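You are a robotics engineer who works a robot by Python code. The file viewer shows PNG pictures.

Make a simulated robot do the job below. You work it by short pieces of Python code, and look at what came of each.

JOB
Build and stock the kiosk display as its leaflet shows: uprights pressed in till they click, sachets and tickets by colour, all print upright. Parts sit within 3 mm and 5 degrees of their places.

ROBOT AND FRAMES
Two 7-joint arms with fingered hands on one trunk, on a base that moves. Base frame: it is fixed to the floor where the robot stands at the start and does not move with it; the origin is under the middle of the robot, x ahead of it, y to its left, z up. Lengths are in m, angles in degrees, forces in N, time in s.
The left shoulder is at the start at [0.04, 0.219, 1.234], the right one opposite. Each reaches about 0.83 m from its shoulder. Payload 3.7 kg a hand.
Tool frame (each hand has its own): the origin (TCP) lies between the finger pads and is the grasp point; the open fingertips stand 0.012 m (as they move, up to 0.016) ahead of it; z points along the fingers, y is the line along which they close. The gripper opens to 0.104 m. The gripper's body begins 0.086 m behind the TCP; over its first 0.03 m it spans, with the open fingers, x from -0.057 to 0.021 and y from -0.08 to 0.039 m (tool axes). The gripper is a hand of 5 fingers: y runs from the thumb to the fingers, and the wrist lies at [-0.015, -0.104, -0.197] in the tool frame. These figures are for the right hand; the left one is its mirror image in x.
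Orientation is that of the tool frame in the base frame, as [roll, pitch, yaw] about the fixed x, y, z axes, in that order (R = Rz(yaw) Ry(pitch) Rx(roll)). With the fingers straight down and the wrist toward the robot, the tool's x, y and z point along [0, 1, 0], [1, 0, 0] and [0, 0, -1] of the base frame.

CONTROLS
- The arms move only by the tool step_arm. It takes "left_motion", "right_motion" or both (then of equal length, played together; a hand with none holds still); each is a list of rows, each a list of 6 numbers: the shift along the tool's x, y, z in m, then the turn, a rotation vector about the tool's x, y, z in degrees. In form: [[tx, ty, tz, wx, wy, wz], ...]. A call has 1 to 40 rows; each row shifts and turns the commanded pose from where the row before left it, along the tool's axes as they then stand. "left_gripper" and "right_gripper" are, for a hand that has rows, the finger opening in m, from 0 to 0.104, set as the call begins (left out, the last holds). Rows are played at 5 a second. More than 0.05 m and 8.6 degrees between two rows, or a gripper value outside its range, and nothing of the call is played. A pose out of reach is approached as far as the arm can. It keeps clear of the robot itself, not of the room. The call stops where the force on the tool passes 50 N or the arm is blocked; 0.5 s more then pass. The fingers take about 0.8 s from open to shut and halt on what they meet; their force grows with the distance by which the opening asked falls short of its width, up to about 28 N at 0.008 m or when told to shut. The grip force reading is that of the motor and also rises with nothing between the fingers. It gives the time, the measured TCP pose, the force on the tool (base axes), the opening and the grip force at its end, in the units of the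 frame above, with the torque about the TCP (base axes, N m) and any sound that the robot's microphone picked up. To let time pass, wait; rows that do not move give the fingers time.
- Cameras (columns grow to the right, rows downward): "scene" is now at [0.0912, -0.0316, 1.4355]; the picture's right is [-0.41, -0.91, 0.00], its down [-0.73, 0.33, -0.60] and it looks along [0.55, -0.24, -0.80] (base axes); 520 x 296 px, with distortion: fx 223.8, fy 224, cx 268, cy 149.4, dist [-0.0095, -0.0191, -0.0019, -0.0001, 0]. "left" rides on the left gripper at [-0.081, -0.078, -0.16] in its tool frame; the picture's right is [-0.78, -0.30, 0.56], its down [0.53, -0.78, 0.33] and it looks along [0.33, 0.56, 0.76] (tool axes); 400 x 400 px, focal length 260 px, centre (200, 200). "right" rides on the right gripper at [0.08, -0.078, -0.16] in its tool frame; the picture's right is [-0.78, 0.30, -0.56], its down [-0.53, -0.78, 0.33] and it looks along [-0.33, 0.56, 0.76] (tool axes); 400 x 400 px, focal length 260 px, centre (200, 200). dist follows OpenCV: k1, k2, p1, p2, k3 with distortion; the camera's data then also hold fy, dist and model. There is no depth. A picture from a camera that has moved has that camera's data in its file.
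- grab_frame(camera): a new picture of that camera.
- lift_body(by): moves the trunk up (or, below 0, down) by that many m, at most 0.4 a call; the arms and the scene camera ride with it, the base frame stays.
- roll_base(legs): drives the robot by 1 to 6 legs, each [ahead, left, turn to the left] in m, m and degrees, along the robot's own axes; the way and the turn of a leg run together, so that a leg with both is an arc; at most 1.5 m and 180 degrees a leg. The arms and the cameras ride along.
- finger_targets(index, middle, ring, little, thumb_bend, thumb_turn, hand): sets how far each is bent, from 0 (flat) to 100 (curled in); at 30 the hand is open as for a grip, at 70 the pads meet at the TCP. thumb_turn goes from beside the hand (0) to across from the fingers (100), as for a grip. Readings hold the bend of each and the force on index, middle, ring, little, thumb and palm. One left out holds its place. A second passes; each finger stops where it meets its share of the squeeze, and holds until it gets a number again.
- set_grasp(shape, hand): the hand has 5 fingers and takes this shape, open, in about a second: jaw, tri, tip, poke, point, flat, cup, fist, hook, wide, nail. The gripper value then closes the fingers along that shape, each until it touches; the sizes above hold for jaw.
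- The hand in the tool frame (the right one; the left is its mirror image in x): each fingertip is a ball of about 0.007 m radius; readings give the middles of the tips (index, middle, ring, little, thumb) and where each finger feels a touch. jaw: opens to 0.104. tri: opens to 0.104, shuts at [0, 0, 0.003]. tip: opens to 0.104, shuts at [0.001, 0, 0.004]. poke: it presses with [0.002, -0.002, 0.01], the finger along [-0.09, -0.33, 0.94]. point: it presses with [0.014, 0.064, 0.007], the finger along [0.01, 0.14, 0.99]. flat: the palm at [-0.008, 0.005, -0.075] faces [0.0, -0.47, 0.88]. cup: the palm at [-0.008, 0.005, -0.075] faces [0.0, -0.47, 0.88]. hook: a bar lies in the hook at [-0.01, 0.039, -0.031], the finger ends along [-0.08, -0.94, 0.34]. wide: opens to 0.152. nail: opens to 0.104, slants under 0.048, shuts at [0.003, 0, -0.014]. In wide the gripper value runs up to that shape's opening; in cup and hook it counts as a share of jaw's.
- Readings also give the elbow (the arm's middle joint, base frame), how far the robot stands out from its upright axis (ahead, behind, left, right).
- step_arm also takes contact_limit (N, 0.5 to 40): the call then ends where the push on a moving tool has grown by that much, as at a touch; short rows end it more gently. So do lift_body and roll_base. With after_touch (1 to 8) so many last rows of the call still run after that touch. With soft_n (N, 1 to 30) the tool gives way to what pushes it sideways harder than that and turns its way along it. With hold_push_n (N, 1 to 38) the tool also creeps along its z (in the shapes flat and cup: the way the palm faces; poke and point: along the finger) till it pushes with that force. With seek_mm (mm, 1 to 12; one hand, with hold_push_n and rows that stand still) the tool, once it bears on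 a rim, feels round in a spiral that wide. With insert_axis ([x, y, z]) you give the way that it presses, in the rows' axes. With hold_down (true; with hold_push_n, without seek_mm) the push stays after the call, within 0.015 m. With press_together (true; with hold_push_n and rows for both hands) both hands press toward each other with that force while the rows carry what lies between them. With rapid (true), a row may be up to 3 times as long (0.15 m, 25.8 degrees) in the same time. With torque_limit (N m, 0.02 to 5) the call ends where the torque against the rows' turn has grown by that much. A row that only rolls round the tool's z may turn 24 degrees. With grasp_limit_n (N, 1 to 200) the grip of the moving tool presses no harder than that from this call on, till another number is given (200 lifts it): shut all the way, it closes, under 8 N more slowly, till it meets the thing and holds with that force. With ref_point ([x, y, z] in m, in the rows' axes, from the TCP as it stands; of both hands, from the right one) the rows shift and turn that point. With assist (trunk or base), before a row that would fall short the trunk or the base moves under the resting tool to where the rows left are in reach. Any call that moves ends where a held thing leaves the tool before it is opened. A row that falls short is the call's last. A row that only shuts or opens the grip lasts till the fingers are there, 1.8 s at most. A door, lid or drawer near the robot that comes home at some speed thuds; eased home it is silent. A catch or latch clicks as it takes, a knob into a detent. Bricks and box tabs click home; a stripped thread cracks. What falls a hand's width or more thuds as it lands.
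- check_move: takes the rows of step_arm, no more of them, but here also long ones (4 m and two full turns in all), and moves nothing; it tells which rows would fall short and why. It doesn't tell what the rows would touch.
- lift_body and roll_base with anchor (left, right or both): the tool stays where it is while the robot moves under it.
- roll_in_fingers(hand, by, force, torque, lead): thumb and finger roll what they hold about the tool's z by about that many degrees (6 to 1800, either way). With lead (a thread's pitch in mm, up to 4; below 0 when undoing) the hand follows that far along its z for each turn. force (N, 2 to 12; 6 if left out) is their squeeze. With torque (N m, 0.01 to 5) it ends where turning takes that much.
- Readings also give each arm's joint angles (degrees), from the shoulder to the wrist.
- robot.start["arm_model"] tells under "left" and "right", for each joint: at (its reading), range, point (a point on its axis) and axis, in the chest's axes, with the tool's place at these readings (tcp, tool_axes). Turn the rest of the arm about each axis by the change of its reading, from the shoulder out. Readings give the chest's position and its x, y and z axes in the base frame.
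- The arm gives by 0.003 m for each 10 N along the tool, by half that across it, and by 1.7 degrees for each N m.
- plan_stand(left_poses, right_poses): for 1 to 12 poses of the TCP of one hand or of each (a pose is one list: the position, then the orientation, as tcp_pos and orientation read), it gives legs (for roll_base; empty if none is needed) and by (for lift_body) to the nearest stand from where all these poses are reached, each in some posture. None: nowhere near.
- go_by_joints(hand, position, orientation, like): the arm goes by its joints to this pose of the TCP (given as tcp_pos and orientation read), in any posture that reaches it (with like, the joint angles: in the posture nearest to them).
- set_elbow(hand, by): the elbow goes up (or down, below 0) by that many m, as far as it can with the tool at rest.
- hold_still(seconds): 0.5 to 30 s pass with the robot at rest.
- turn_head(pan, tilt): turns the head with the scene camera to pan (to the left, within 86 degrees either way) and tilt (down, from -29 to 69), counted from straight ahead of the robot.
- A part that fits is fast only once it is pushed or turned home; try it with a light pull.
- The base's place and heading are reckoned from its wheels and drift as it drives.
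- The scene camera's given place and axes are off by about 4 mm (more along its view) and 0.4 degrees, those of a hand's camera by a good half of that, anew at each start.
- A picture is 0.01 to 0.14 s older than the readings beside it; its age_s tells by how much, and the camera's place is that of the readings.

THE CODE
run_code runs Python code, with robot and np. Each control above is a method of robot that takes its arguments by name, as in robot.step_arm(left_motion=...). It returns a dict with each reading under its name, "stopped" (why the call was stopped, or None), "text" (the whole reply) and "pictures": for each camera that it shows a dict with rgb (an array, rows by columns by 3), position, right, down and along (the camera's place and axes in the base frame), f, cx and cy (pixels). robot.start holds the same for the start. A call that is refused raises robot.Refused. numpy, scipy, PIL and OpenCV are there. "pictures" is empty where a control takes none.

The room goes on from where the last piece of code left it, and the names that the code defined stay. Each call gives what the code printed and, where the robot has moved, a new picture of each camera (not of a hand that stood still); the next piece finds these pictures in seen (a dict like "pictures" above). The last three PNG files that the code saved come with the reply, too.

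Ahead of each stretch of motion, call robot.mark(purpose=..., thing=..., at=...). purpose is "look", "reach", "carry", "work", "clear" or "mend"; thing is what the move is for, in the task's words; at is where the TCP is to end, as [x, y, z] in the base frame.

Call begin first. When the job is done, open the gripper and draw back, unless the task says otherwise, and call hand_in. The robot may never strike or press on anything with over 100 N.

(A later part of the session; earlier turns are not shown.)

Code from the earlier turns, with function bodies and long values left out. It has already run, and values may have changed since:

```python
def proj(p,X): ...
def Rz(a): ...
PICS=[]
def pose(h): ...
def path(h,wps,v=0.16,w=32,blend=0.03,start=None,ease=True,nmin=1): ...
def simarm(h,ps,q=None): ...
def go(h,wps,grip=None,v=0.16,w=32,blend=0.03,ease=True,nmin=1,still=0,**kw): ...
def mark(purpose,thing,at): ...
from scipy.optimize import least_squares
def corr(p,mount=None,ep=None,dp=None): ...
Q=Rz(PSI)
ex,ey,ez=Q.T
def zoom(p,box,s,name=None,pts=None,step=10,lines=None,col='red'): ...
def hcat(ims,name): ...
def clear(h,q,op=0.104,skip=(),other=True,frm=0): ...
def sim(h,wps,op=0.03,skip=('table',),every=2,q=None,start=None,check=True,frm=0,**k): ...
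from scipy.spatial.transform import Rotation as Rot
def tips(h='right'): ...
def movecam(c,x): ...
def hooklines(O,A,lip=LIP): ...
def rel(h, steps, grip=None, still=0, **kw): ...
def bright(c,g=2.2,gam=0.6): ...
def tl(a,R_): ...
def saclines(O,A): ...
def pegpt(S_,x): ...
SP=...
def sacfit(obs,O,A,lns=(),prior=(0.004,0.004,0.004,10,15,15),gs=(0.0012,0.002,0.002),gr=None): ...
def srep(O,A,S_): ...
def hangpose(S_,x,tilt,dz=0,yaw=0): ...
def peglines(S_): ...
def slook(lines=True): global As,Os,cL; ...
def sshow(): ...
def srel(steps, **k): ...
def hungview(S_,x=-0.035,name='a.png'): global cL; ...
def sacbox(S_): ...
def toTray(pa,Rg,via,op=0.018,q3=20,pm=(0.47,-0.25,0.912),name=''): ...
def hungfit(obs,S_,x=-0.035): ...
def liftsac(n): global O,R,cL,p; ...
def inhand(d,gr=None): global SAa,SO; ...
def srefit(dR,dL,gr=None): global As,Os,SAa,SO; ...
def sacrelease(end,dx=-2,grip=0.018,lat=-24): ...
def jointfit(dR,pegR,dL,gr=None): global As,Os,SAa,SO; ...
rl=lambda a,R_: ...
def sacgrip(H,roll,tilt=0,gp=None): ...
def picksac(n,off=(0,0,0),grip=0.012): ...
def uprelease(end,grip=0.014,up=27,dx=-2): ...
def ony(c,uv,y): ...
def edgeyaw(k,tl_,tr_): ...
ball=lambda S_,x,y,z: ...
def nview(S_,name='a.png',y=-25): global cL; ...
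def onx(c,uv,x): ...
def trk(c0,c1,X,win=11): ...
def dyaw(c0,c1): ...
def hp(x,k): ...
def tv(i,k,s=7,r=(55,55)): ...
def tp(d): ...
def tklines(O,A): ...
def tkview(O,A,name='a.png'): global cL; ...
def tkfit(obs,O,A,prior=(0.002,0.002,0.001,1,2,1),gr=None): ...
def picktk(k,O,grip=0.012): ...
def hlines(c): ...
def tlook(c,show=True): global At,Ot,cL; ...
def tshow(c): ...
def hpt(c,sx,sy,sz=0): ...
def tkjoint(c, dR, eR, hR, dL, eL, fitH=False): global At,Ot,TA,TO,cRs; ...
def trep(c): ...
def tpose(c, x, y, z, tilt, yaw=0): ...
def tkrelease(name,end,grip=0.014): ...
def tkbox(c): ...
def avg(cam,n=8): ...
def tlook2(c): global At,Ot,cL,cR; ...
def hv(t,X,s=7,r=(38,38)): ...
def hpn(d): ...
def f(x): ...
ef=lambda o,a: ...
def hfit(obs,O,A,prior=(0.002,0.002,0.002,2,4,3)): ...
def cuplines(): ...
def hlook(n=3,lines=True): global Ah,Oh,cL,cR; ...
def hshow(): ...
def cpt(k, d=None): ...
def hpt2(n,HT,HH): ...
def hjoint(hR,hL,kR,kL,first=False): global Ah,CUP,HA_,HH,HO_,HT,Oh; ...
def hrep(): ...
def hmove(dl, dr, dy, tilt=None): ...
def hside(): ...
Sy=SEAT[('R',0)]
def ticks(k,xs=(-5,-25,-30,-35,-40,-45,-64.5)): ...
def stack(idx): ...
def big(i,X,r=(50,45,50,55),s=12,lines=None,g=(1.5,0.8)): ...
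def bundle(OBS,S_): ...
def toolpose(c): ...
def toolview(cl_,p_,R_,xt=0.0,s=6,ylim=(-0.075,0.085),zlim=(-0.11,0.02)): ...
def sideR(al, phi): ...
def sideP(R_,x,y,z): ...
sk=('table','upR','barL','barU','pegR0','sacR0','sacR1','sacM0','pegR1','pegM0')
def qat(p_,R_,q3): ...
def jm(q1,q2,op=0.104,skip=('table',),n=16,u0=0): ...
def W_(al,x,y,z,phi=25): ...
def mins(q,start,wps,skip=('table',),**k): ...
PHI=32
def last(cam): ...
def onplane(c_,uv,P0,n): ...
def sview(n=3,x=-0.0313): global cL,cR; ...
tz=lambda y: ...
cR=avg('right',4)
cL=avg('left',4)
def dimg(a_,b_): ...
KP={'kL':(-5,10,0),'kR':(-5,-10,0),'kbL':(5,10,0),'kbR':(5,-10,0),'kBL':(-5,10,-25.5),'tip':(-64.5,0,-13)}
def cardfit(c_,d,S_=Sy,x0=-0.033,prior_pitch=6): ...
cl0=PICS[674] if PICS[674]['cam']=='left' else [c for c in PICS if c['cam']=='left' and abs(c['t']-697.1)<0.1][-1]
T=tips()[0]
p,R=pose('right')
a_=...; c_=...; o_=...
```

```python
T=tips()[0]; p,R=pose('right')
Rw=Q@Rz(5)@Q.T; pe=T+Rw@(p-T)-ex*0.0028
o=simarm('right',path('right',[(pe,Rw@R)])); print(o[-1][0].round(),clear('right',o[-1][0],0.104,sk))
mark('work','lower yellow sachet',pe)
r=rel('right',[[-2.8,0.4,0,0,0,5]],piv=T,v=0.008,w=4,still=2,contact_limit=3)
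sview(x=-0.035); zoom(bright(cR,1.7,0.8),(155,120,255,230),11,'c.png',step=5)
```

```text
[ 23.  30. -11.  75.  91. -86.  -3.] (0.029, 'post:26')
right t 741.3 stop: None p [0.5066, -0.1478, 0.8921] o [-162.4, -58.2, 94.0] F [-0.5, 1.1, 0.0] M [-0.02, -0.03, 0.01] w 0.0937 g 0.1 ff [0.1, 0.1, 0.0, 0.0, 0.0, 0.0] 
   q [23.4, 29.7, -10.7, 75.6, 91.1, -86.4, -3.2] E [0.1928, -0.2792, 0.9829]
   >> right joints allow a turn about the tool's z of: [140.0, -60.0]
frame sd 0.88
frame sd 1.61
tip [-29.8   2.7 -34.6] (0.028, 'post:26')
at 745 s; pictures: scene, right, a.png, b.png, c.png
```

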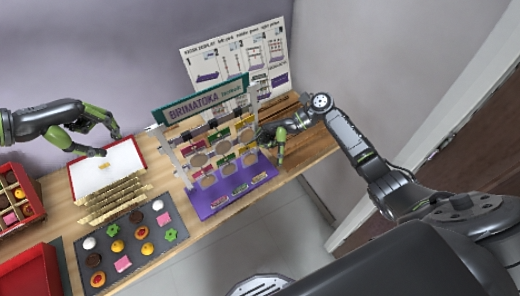

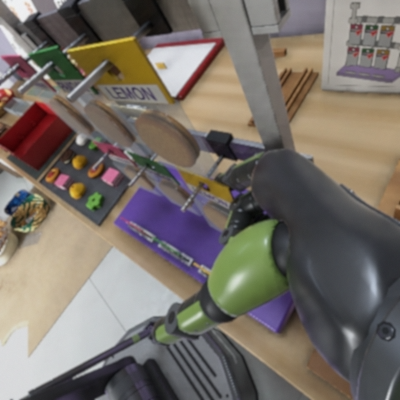

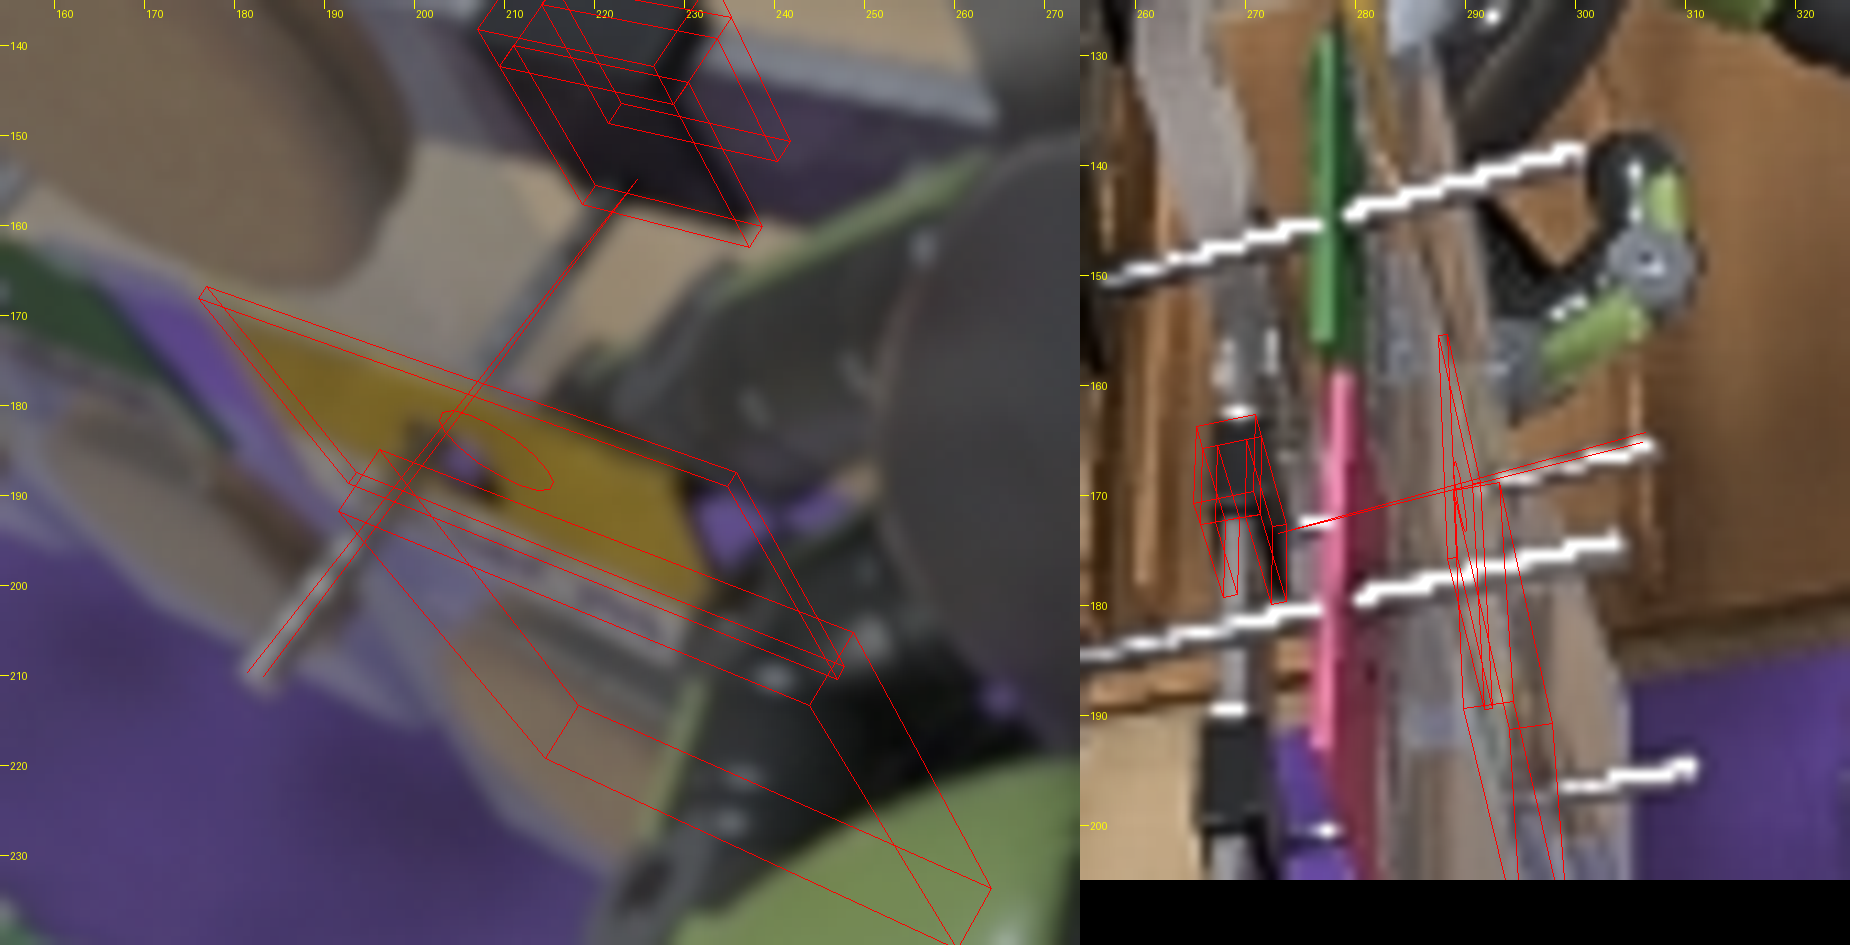

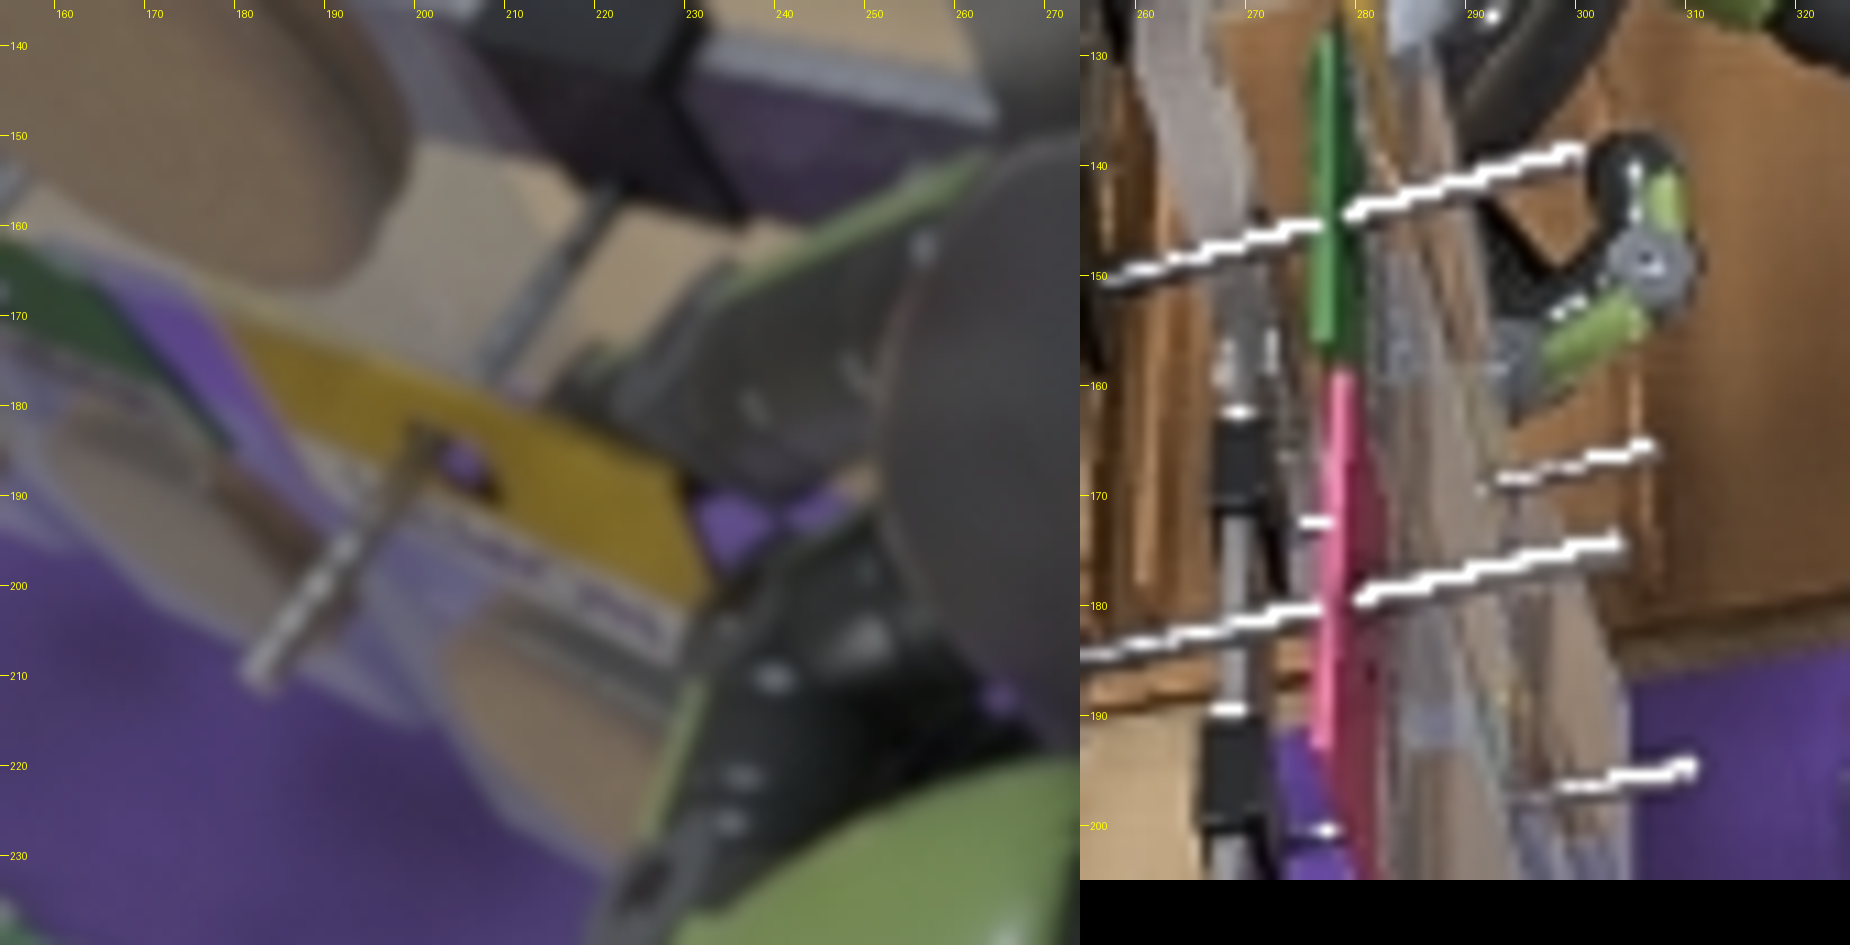

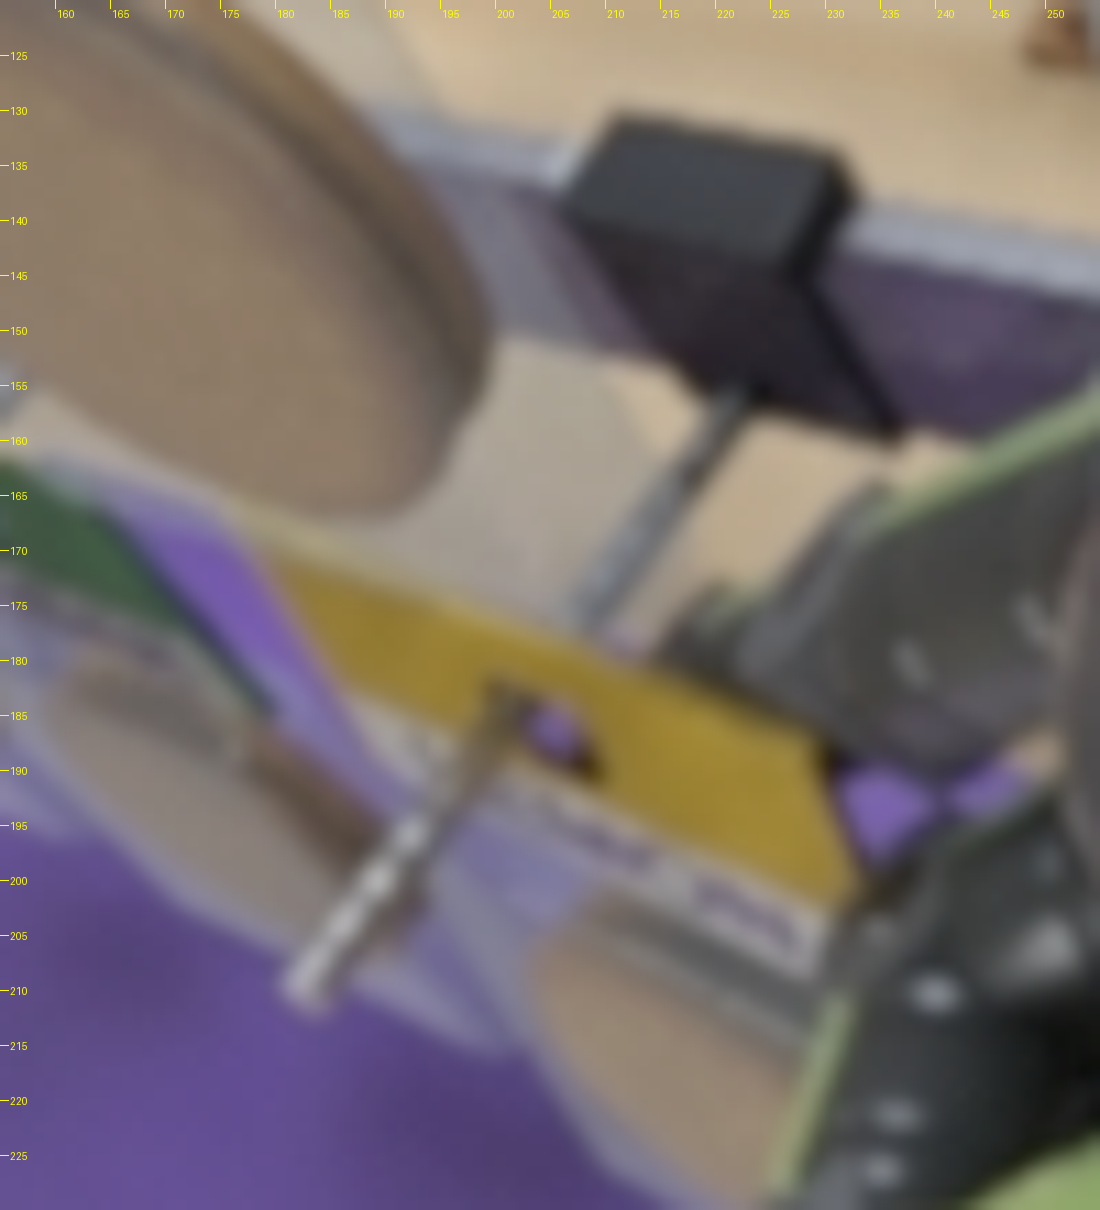

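```python
o_,a_,c_=cardfit(cR,dict(TL=(175.2,165.5),TR=(228.8,187.5),lTL=(186.4,182.5),BL=(190,189.5),H=(204.5,186.2),pL=(210,226),tip=(183,209.8),kL=(205.7,138.6),kR=(226.8,142.9),kbL=(210.6,129.5),kbR=(231.2,133.6)),prior_pitch=15)
zoom(bright(c_,1.7,0.8),(155,120,255,230),11,'b.png',step=5,lines=saclines(o_,a_)+peglines(Sy)+hooklines(Sy,Q))
print('pivot x',((o_+a_@[0,0,0.006]-Sy)@Q*1e3).round(1))
zoom(avg('scene',3),(225,110,305,180),14,'a.png',step=5)
```

```text
[ 0.8  0.5 -0.   0.  -0.3 -0.4  0.2  1.5 -0.3 -0.5 -0.2 -0.4 -1.3  0.6  0.2  0.3 -3.2 -0.3  3.   0.1  0.9 -1.2]
hole [-35.6   0.4 -20.1] rpy [-0.4  6.5 -3.6] cam offset at card [ 0.  -1.7  0.9] finger tip [-29.8   1.  -33.7]
pivot x [-34.9   0.4 -14.1]
frame sd 0.64
at 748 s; pictures: b.png, a.png
```

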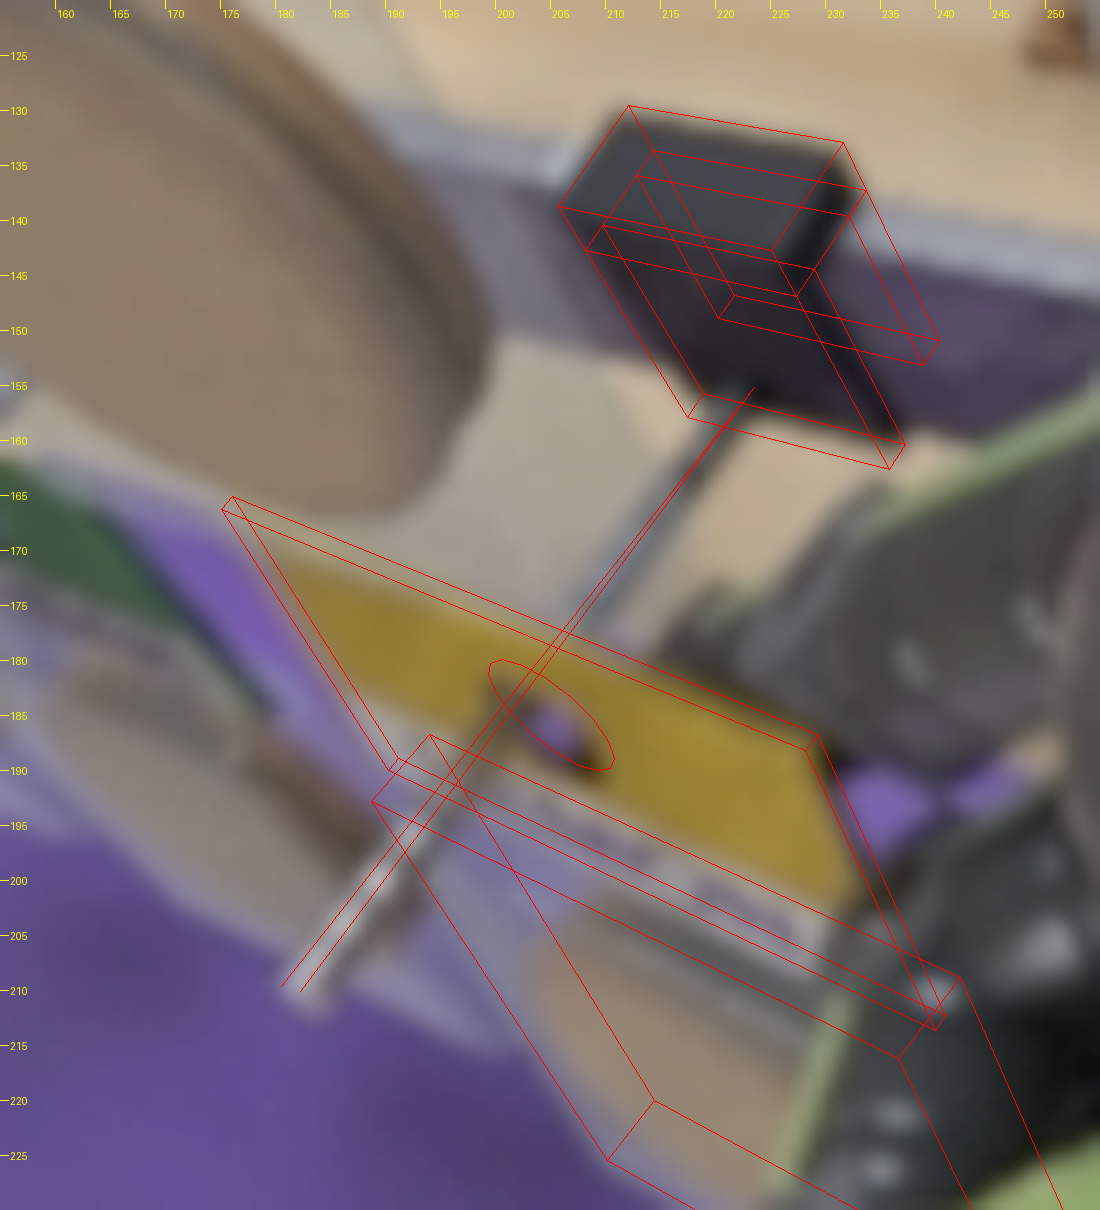

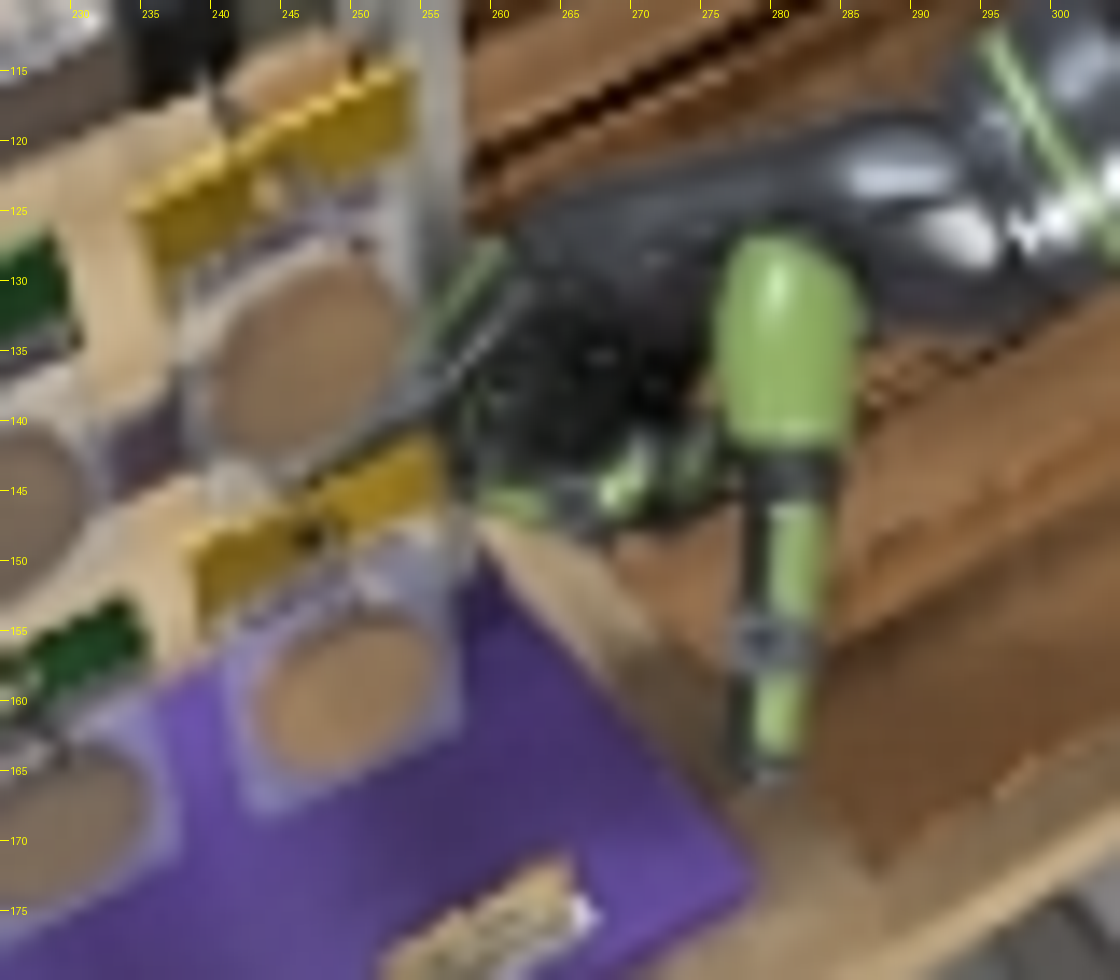

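```python
T=tips()[0]; p,R=pose('right')
mark('clear','lower yellow sachet',p+Q@np.array([4.5,-3.5,2.2])/1e3)
r=rel('right',[[2.2,-0.3,0.2],[4.5,-3.5,2.2,0,0,-1]],piv=T,v=0.008,w=4,still=2,contact_limit=3)
sview(x=-0.035); zoom(bright(cR,1.7,0.8),(150,120,250,230),11,'c.png',step=5)
```

```text
right t 750.0 stop: None p [0.51, -0.1497, 0.8954] o [-162.3, -58.1, 93.0] F [0.2, -0.6, 0.9] M [0.0, -0.02, 0.03] w 0.0937 g 0.1 ff [0.1, 0.1, 0.0, 0.1, 0.0, 0.0] 
   q [23.7, 29.7, -10.5, 75.6, 90.9, -85.9, -2.4] E [0.1915, -0.2799, 0.9897]
   >> right joints allow a turn about the tool's z of: [140.0, -60.0]
frame sd 1.61
frame sd 2.45
tip [-26.    0.1 -31.3] (0.028, 'post:26')
at 753 s; pictures: scene, right, a.png, b.png, c.png
```

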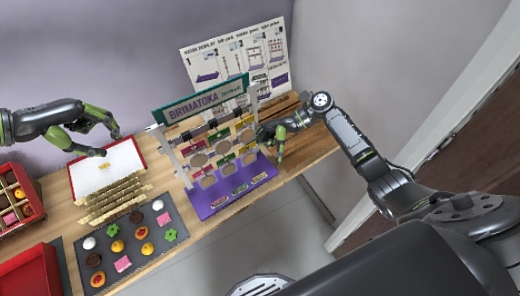

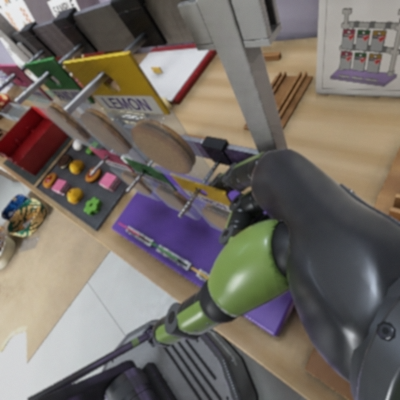

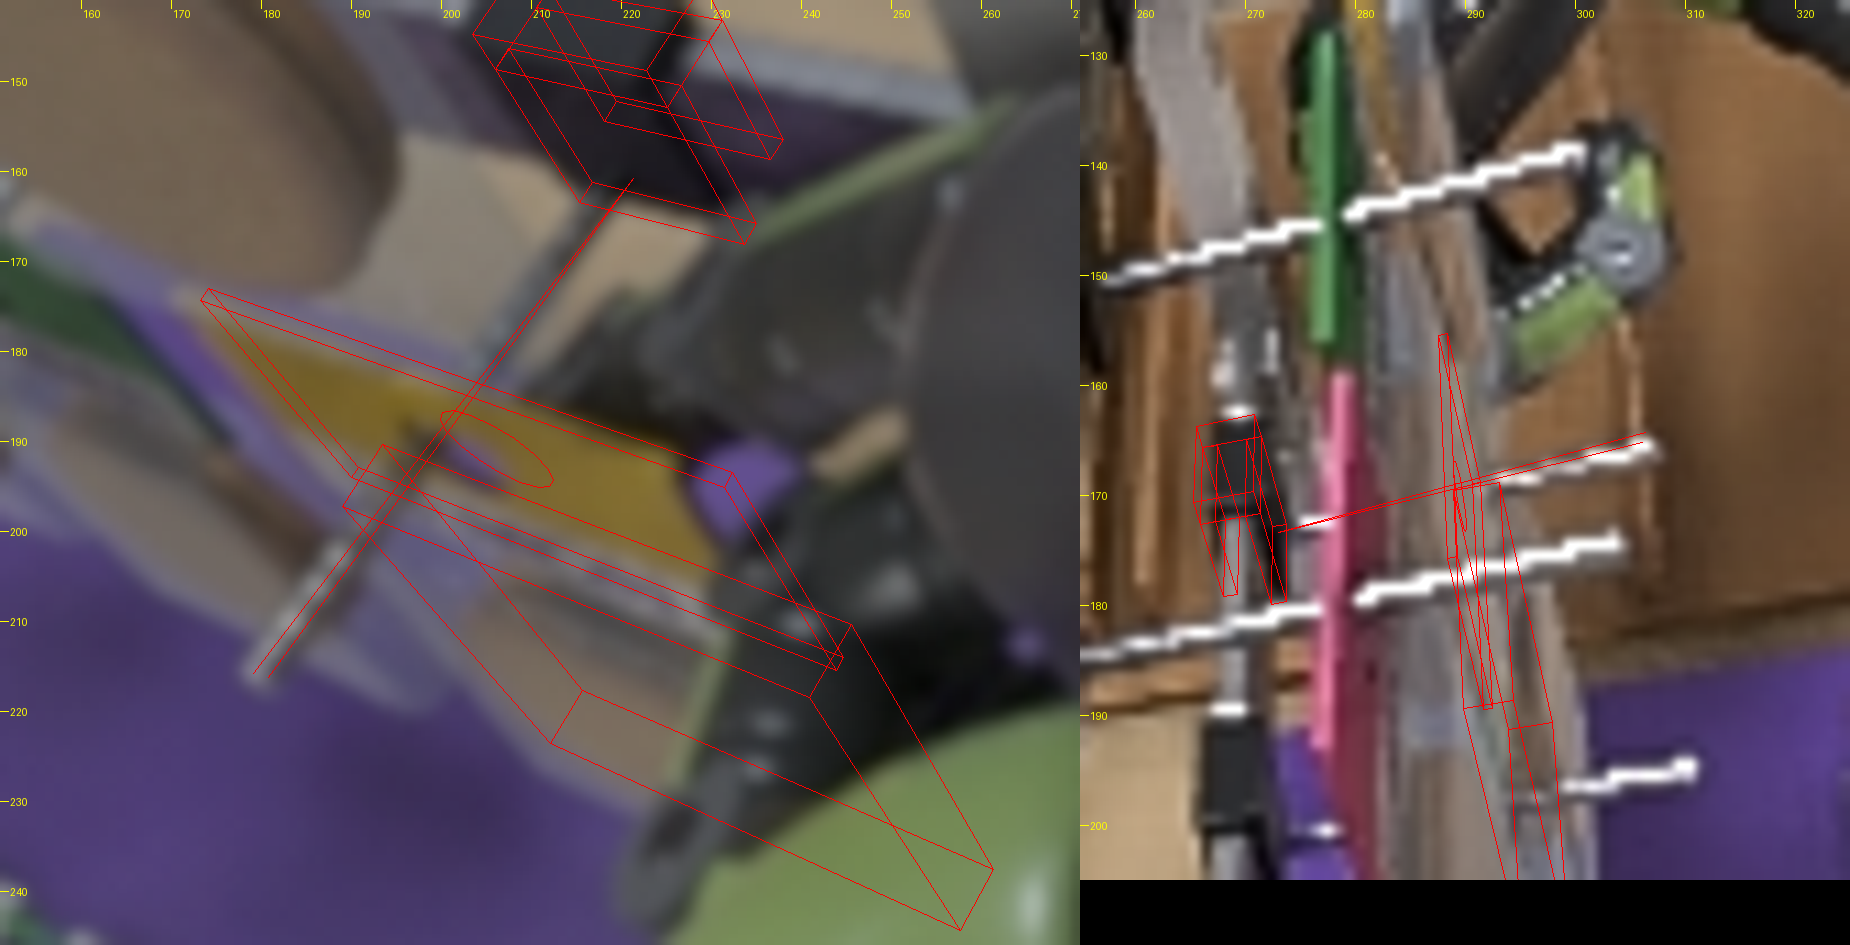

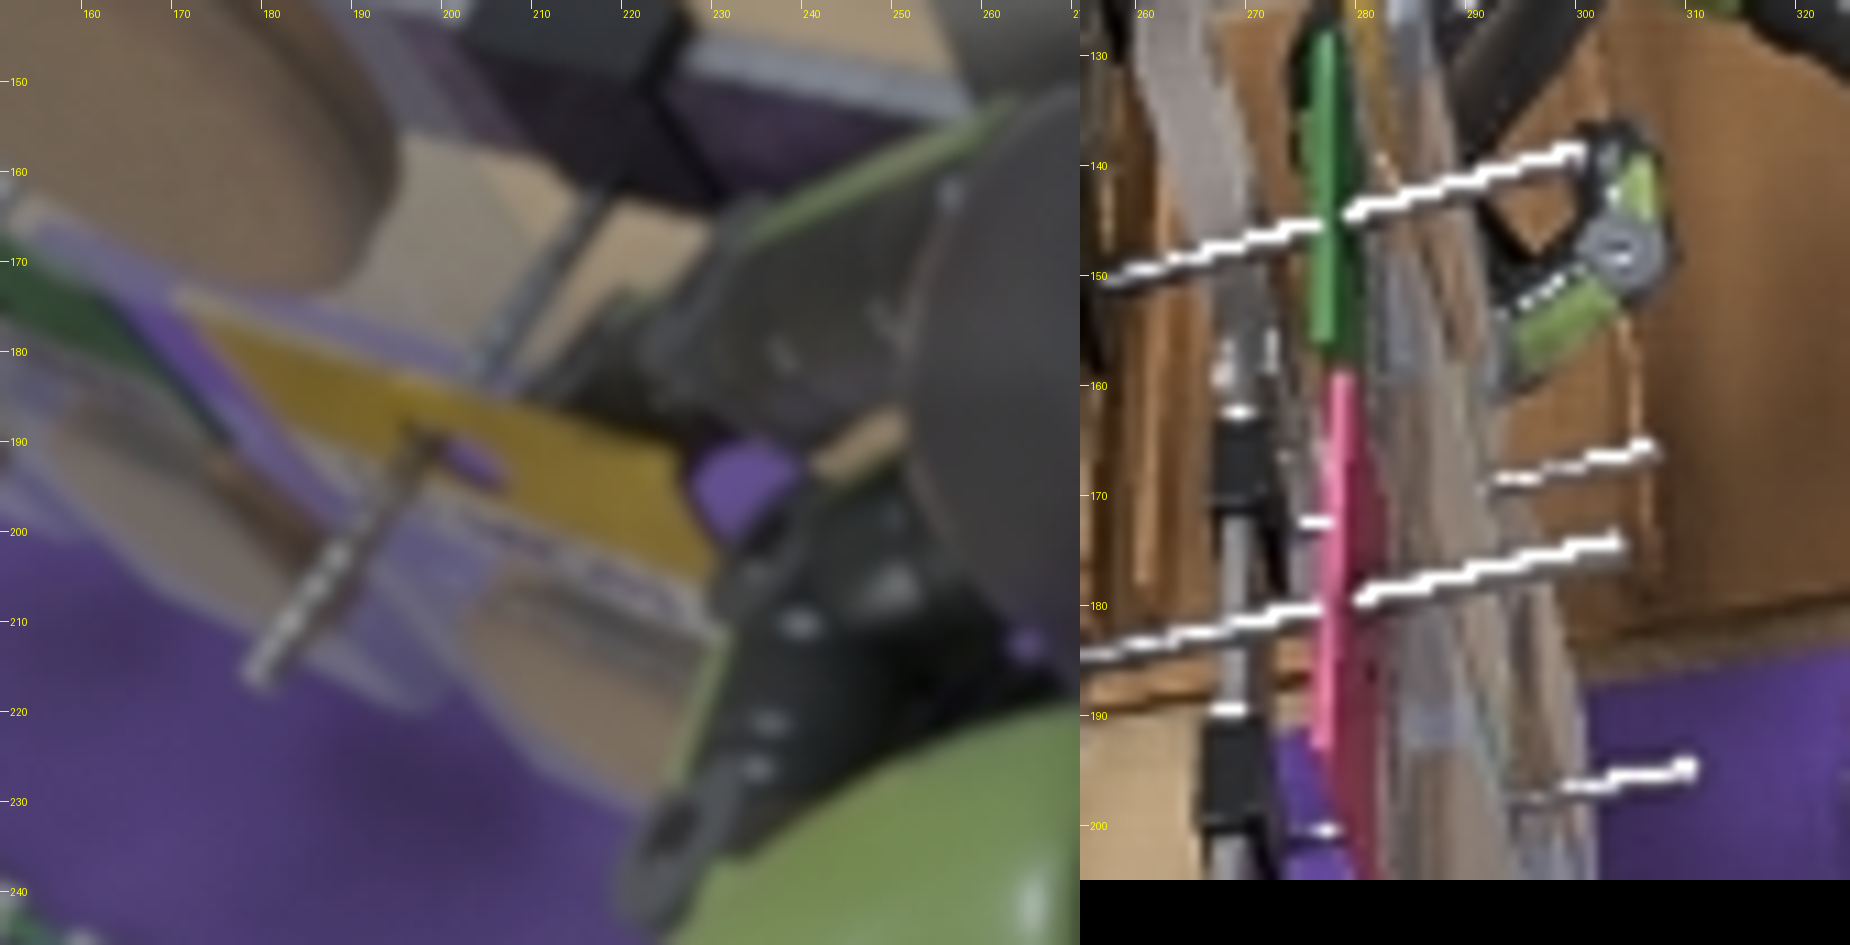

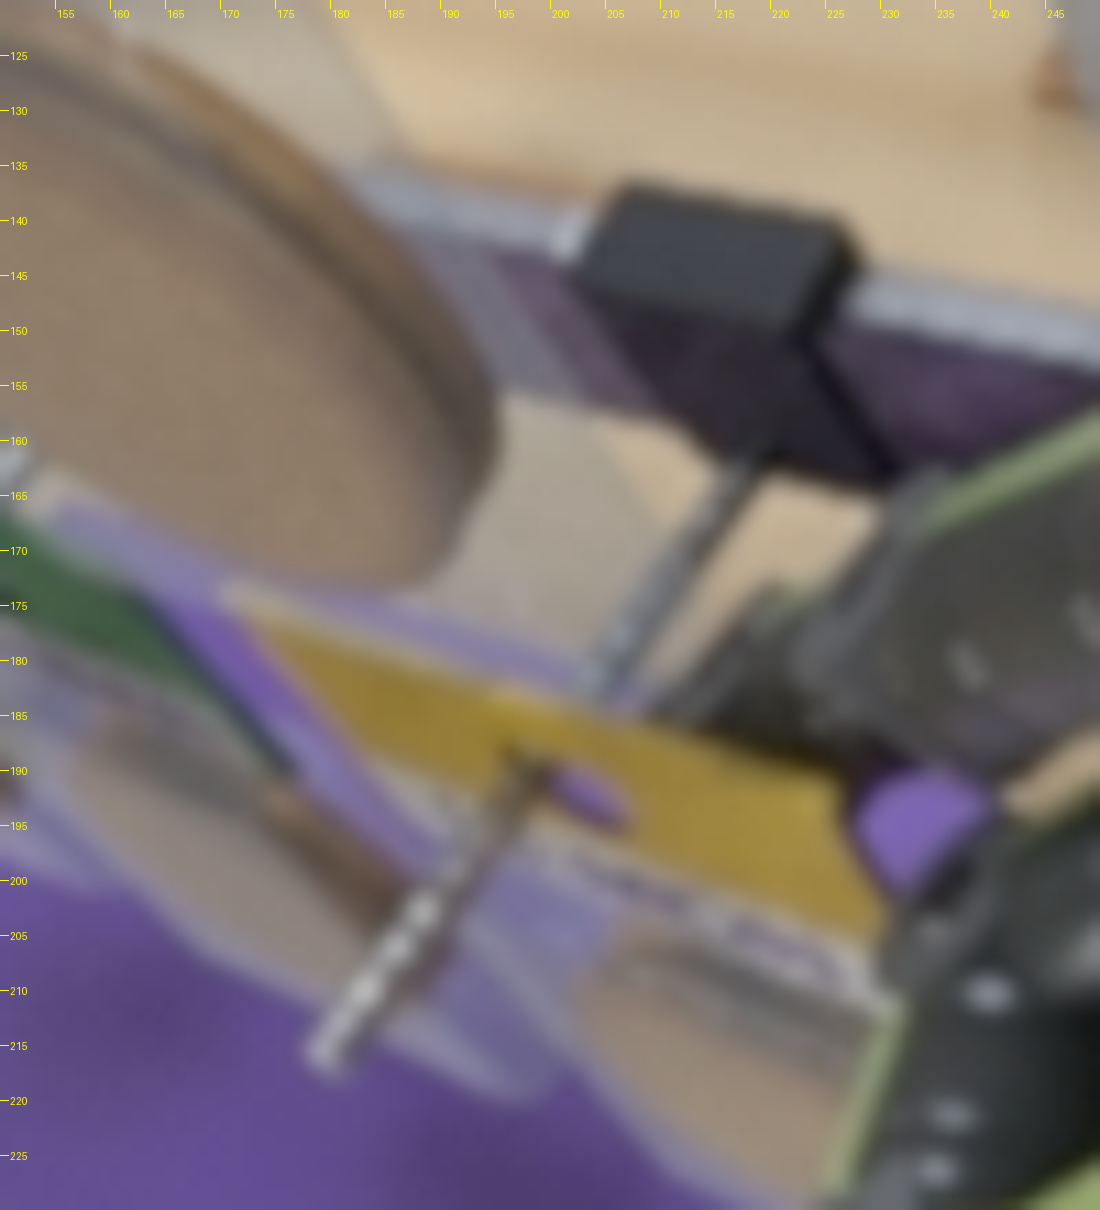

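```python
o_,a_,c_=cardfit(cR,dict(TL=(170.2,173.6),TR=(226.4,191.5),lTL=(183.5,189.5),BL=(187.7,195.5),H=(201.4,191.8),pL=(211.4,226.4),tip=(179.8,215.9),kL=(202,145),kR=(222.7,149.3),kbL=(206.8,136.2),kbR=(226.5,140)),prior_pitch=15)
zoom(bright(c_,1.7,0.8),(150,120,250,230),11,'b.png',step=5,lines=saclines(o_,a_)+peglines(Sy)+hooklines(Sy,Q))
print('pivot x',((o_+a_@[0,0,0.006]-Sy)@Q*1e3).round(1))
outp=[W_(16,-20,-14,tz(-14)+1,PHI),W_(5,-20.5,-33,tz(-33),PHI),W_(-9,-29,-50,tz(-47),PHI)]
sim('right',outp,op=0.104,skip=sk,v=0.04,w=14,every=2,blend=0.008)
```

```text
[ 0.9  2.  -0.4  0.2 -0.8 -1.2  0.1  0.4  0.5 -0.8 -0.1  0.  -0.6  0.6 -0.2  0.5 -3.4 -0.   2.5 -0.3  1.5 -1. ]
hole [-35.    0.3 -20.1] rpy [-0.6  1.   0.9] cam offset at card [ 0.2 -2.   0.8] finger tip [-25.8  -1.9 -30.6]
pivot x [-34.9   0.4 -14.2]
14 rows: every row is in reach
   [ 0.51  -0.15   0.895] [ 24  30 -11  75  91 -86  -3] e0.000 E [ 0.2  -0.28  0.99] (0.029, 'post:26')
   [ 0.512 -0.153  0.898] [ 23  30 -10  77  91 -84  -1] e0.000 E [ 0.19 -0.28  0.99] (0.026, 'post:26')
   [ 0.514 -0.159  0.904] [ 19  31  -7  81  90 -80   2] e0.000 E [ 0.17 -0.28  0.98] (0.02, 'post:26')
   [ 0.513 -0.164  0.906] [ 15  31  -4  86  89 -76   3] e0.000 E [ 0.15 -0.28  0.98] (0.021, 'post:27')
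   [ 0.511 -0.168  0.909] [ 10  31   0  91  89 -71   4] e0.000 E [ 0.13 -0.27  0.97] (0.014, 'post:27')
   [ 0.507 -0.171  0.909] [  5  30   3  95  87 -66   4] e0.000 E [ 0.11 -0.27  0.96] (0.019, 'post:27')
   [ 0.504 -0.172  0.91 ] [  1  29   5  99  86 -62   4] e0.000 E [ 0.09 -0.25  0.96] (0.021, 'post:28')
   [ 0.502 -0.173  0.91 ] [ -1  28   6 100  85 -60   4] e0.000 E [ 0.08 -0.25  0.95] (0.022, 'post:28')
at 756 s; pictures: scene, b.png
```

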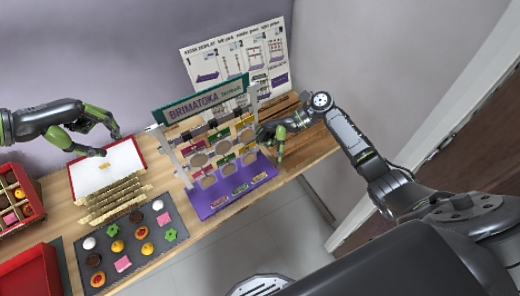

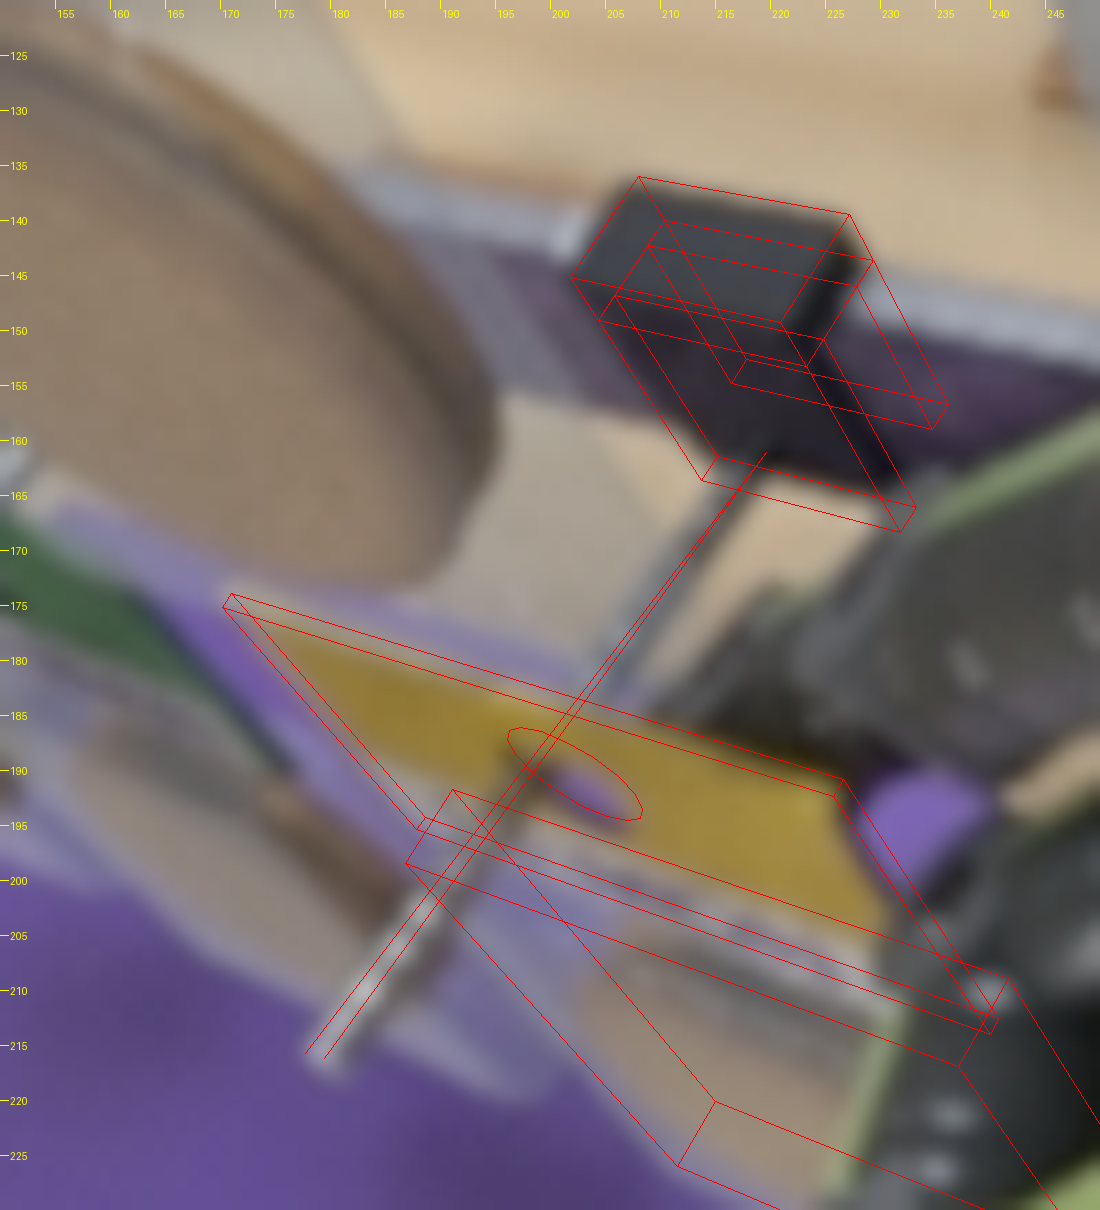

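```python
outp=[W_(16,-19.5,-13,tz(-13)+1,PHI),W_(4,-20.5,-32,tz(-32),PHI),W_(-10,-28,-49,tz(-47),PHI)]
mark('clear','lower yellow sachet',outp[-1][0])
r=go('right',outp,v=0.03,w=12,blend=0.008,contact_limit=3)
sview(x=-0.035); zoom(bright(cR,1.5,0.85),(0,40,230,290),5,'c.png',step=10)
```

```text
right t 760.5 stop: None p [0.5024, -0.1733, 0.9093] o [169.8, -58.5, 88.0] F [0.6, -0.7, -0.2] M [0.02, -0.02, 0.01] w 0.0937 g 0.0 ff [0.1, 0.0, 0.1, 0.0, 0.0, 0.0] 
   q [-1.9, 27.3, 6.9, 101.1, 85.1, -58.8, 3.8] E [0.0791, -0.248, 0.9501]
   >> right joints allow a turn about the tool's z of: [180.0, -150.0]
frame sd 4.86
frame sd 3.53
tip [-28.2 -52.2  -2.7] (0.025, 'post:28')
at 764 s; pictures: scene, right, a.png, b.png, c.png
```

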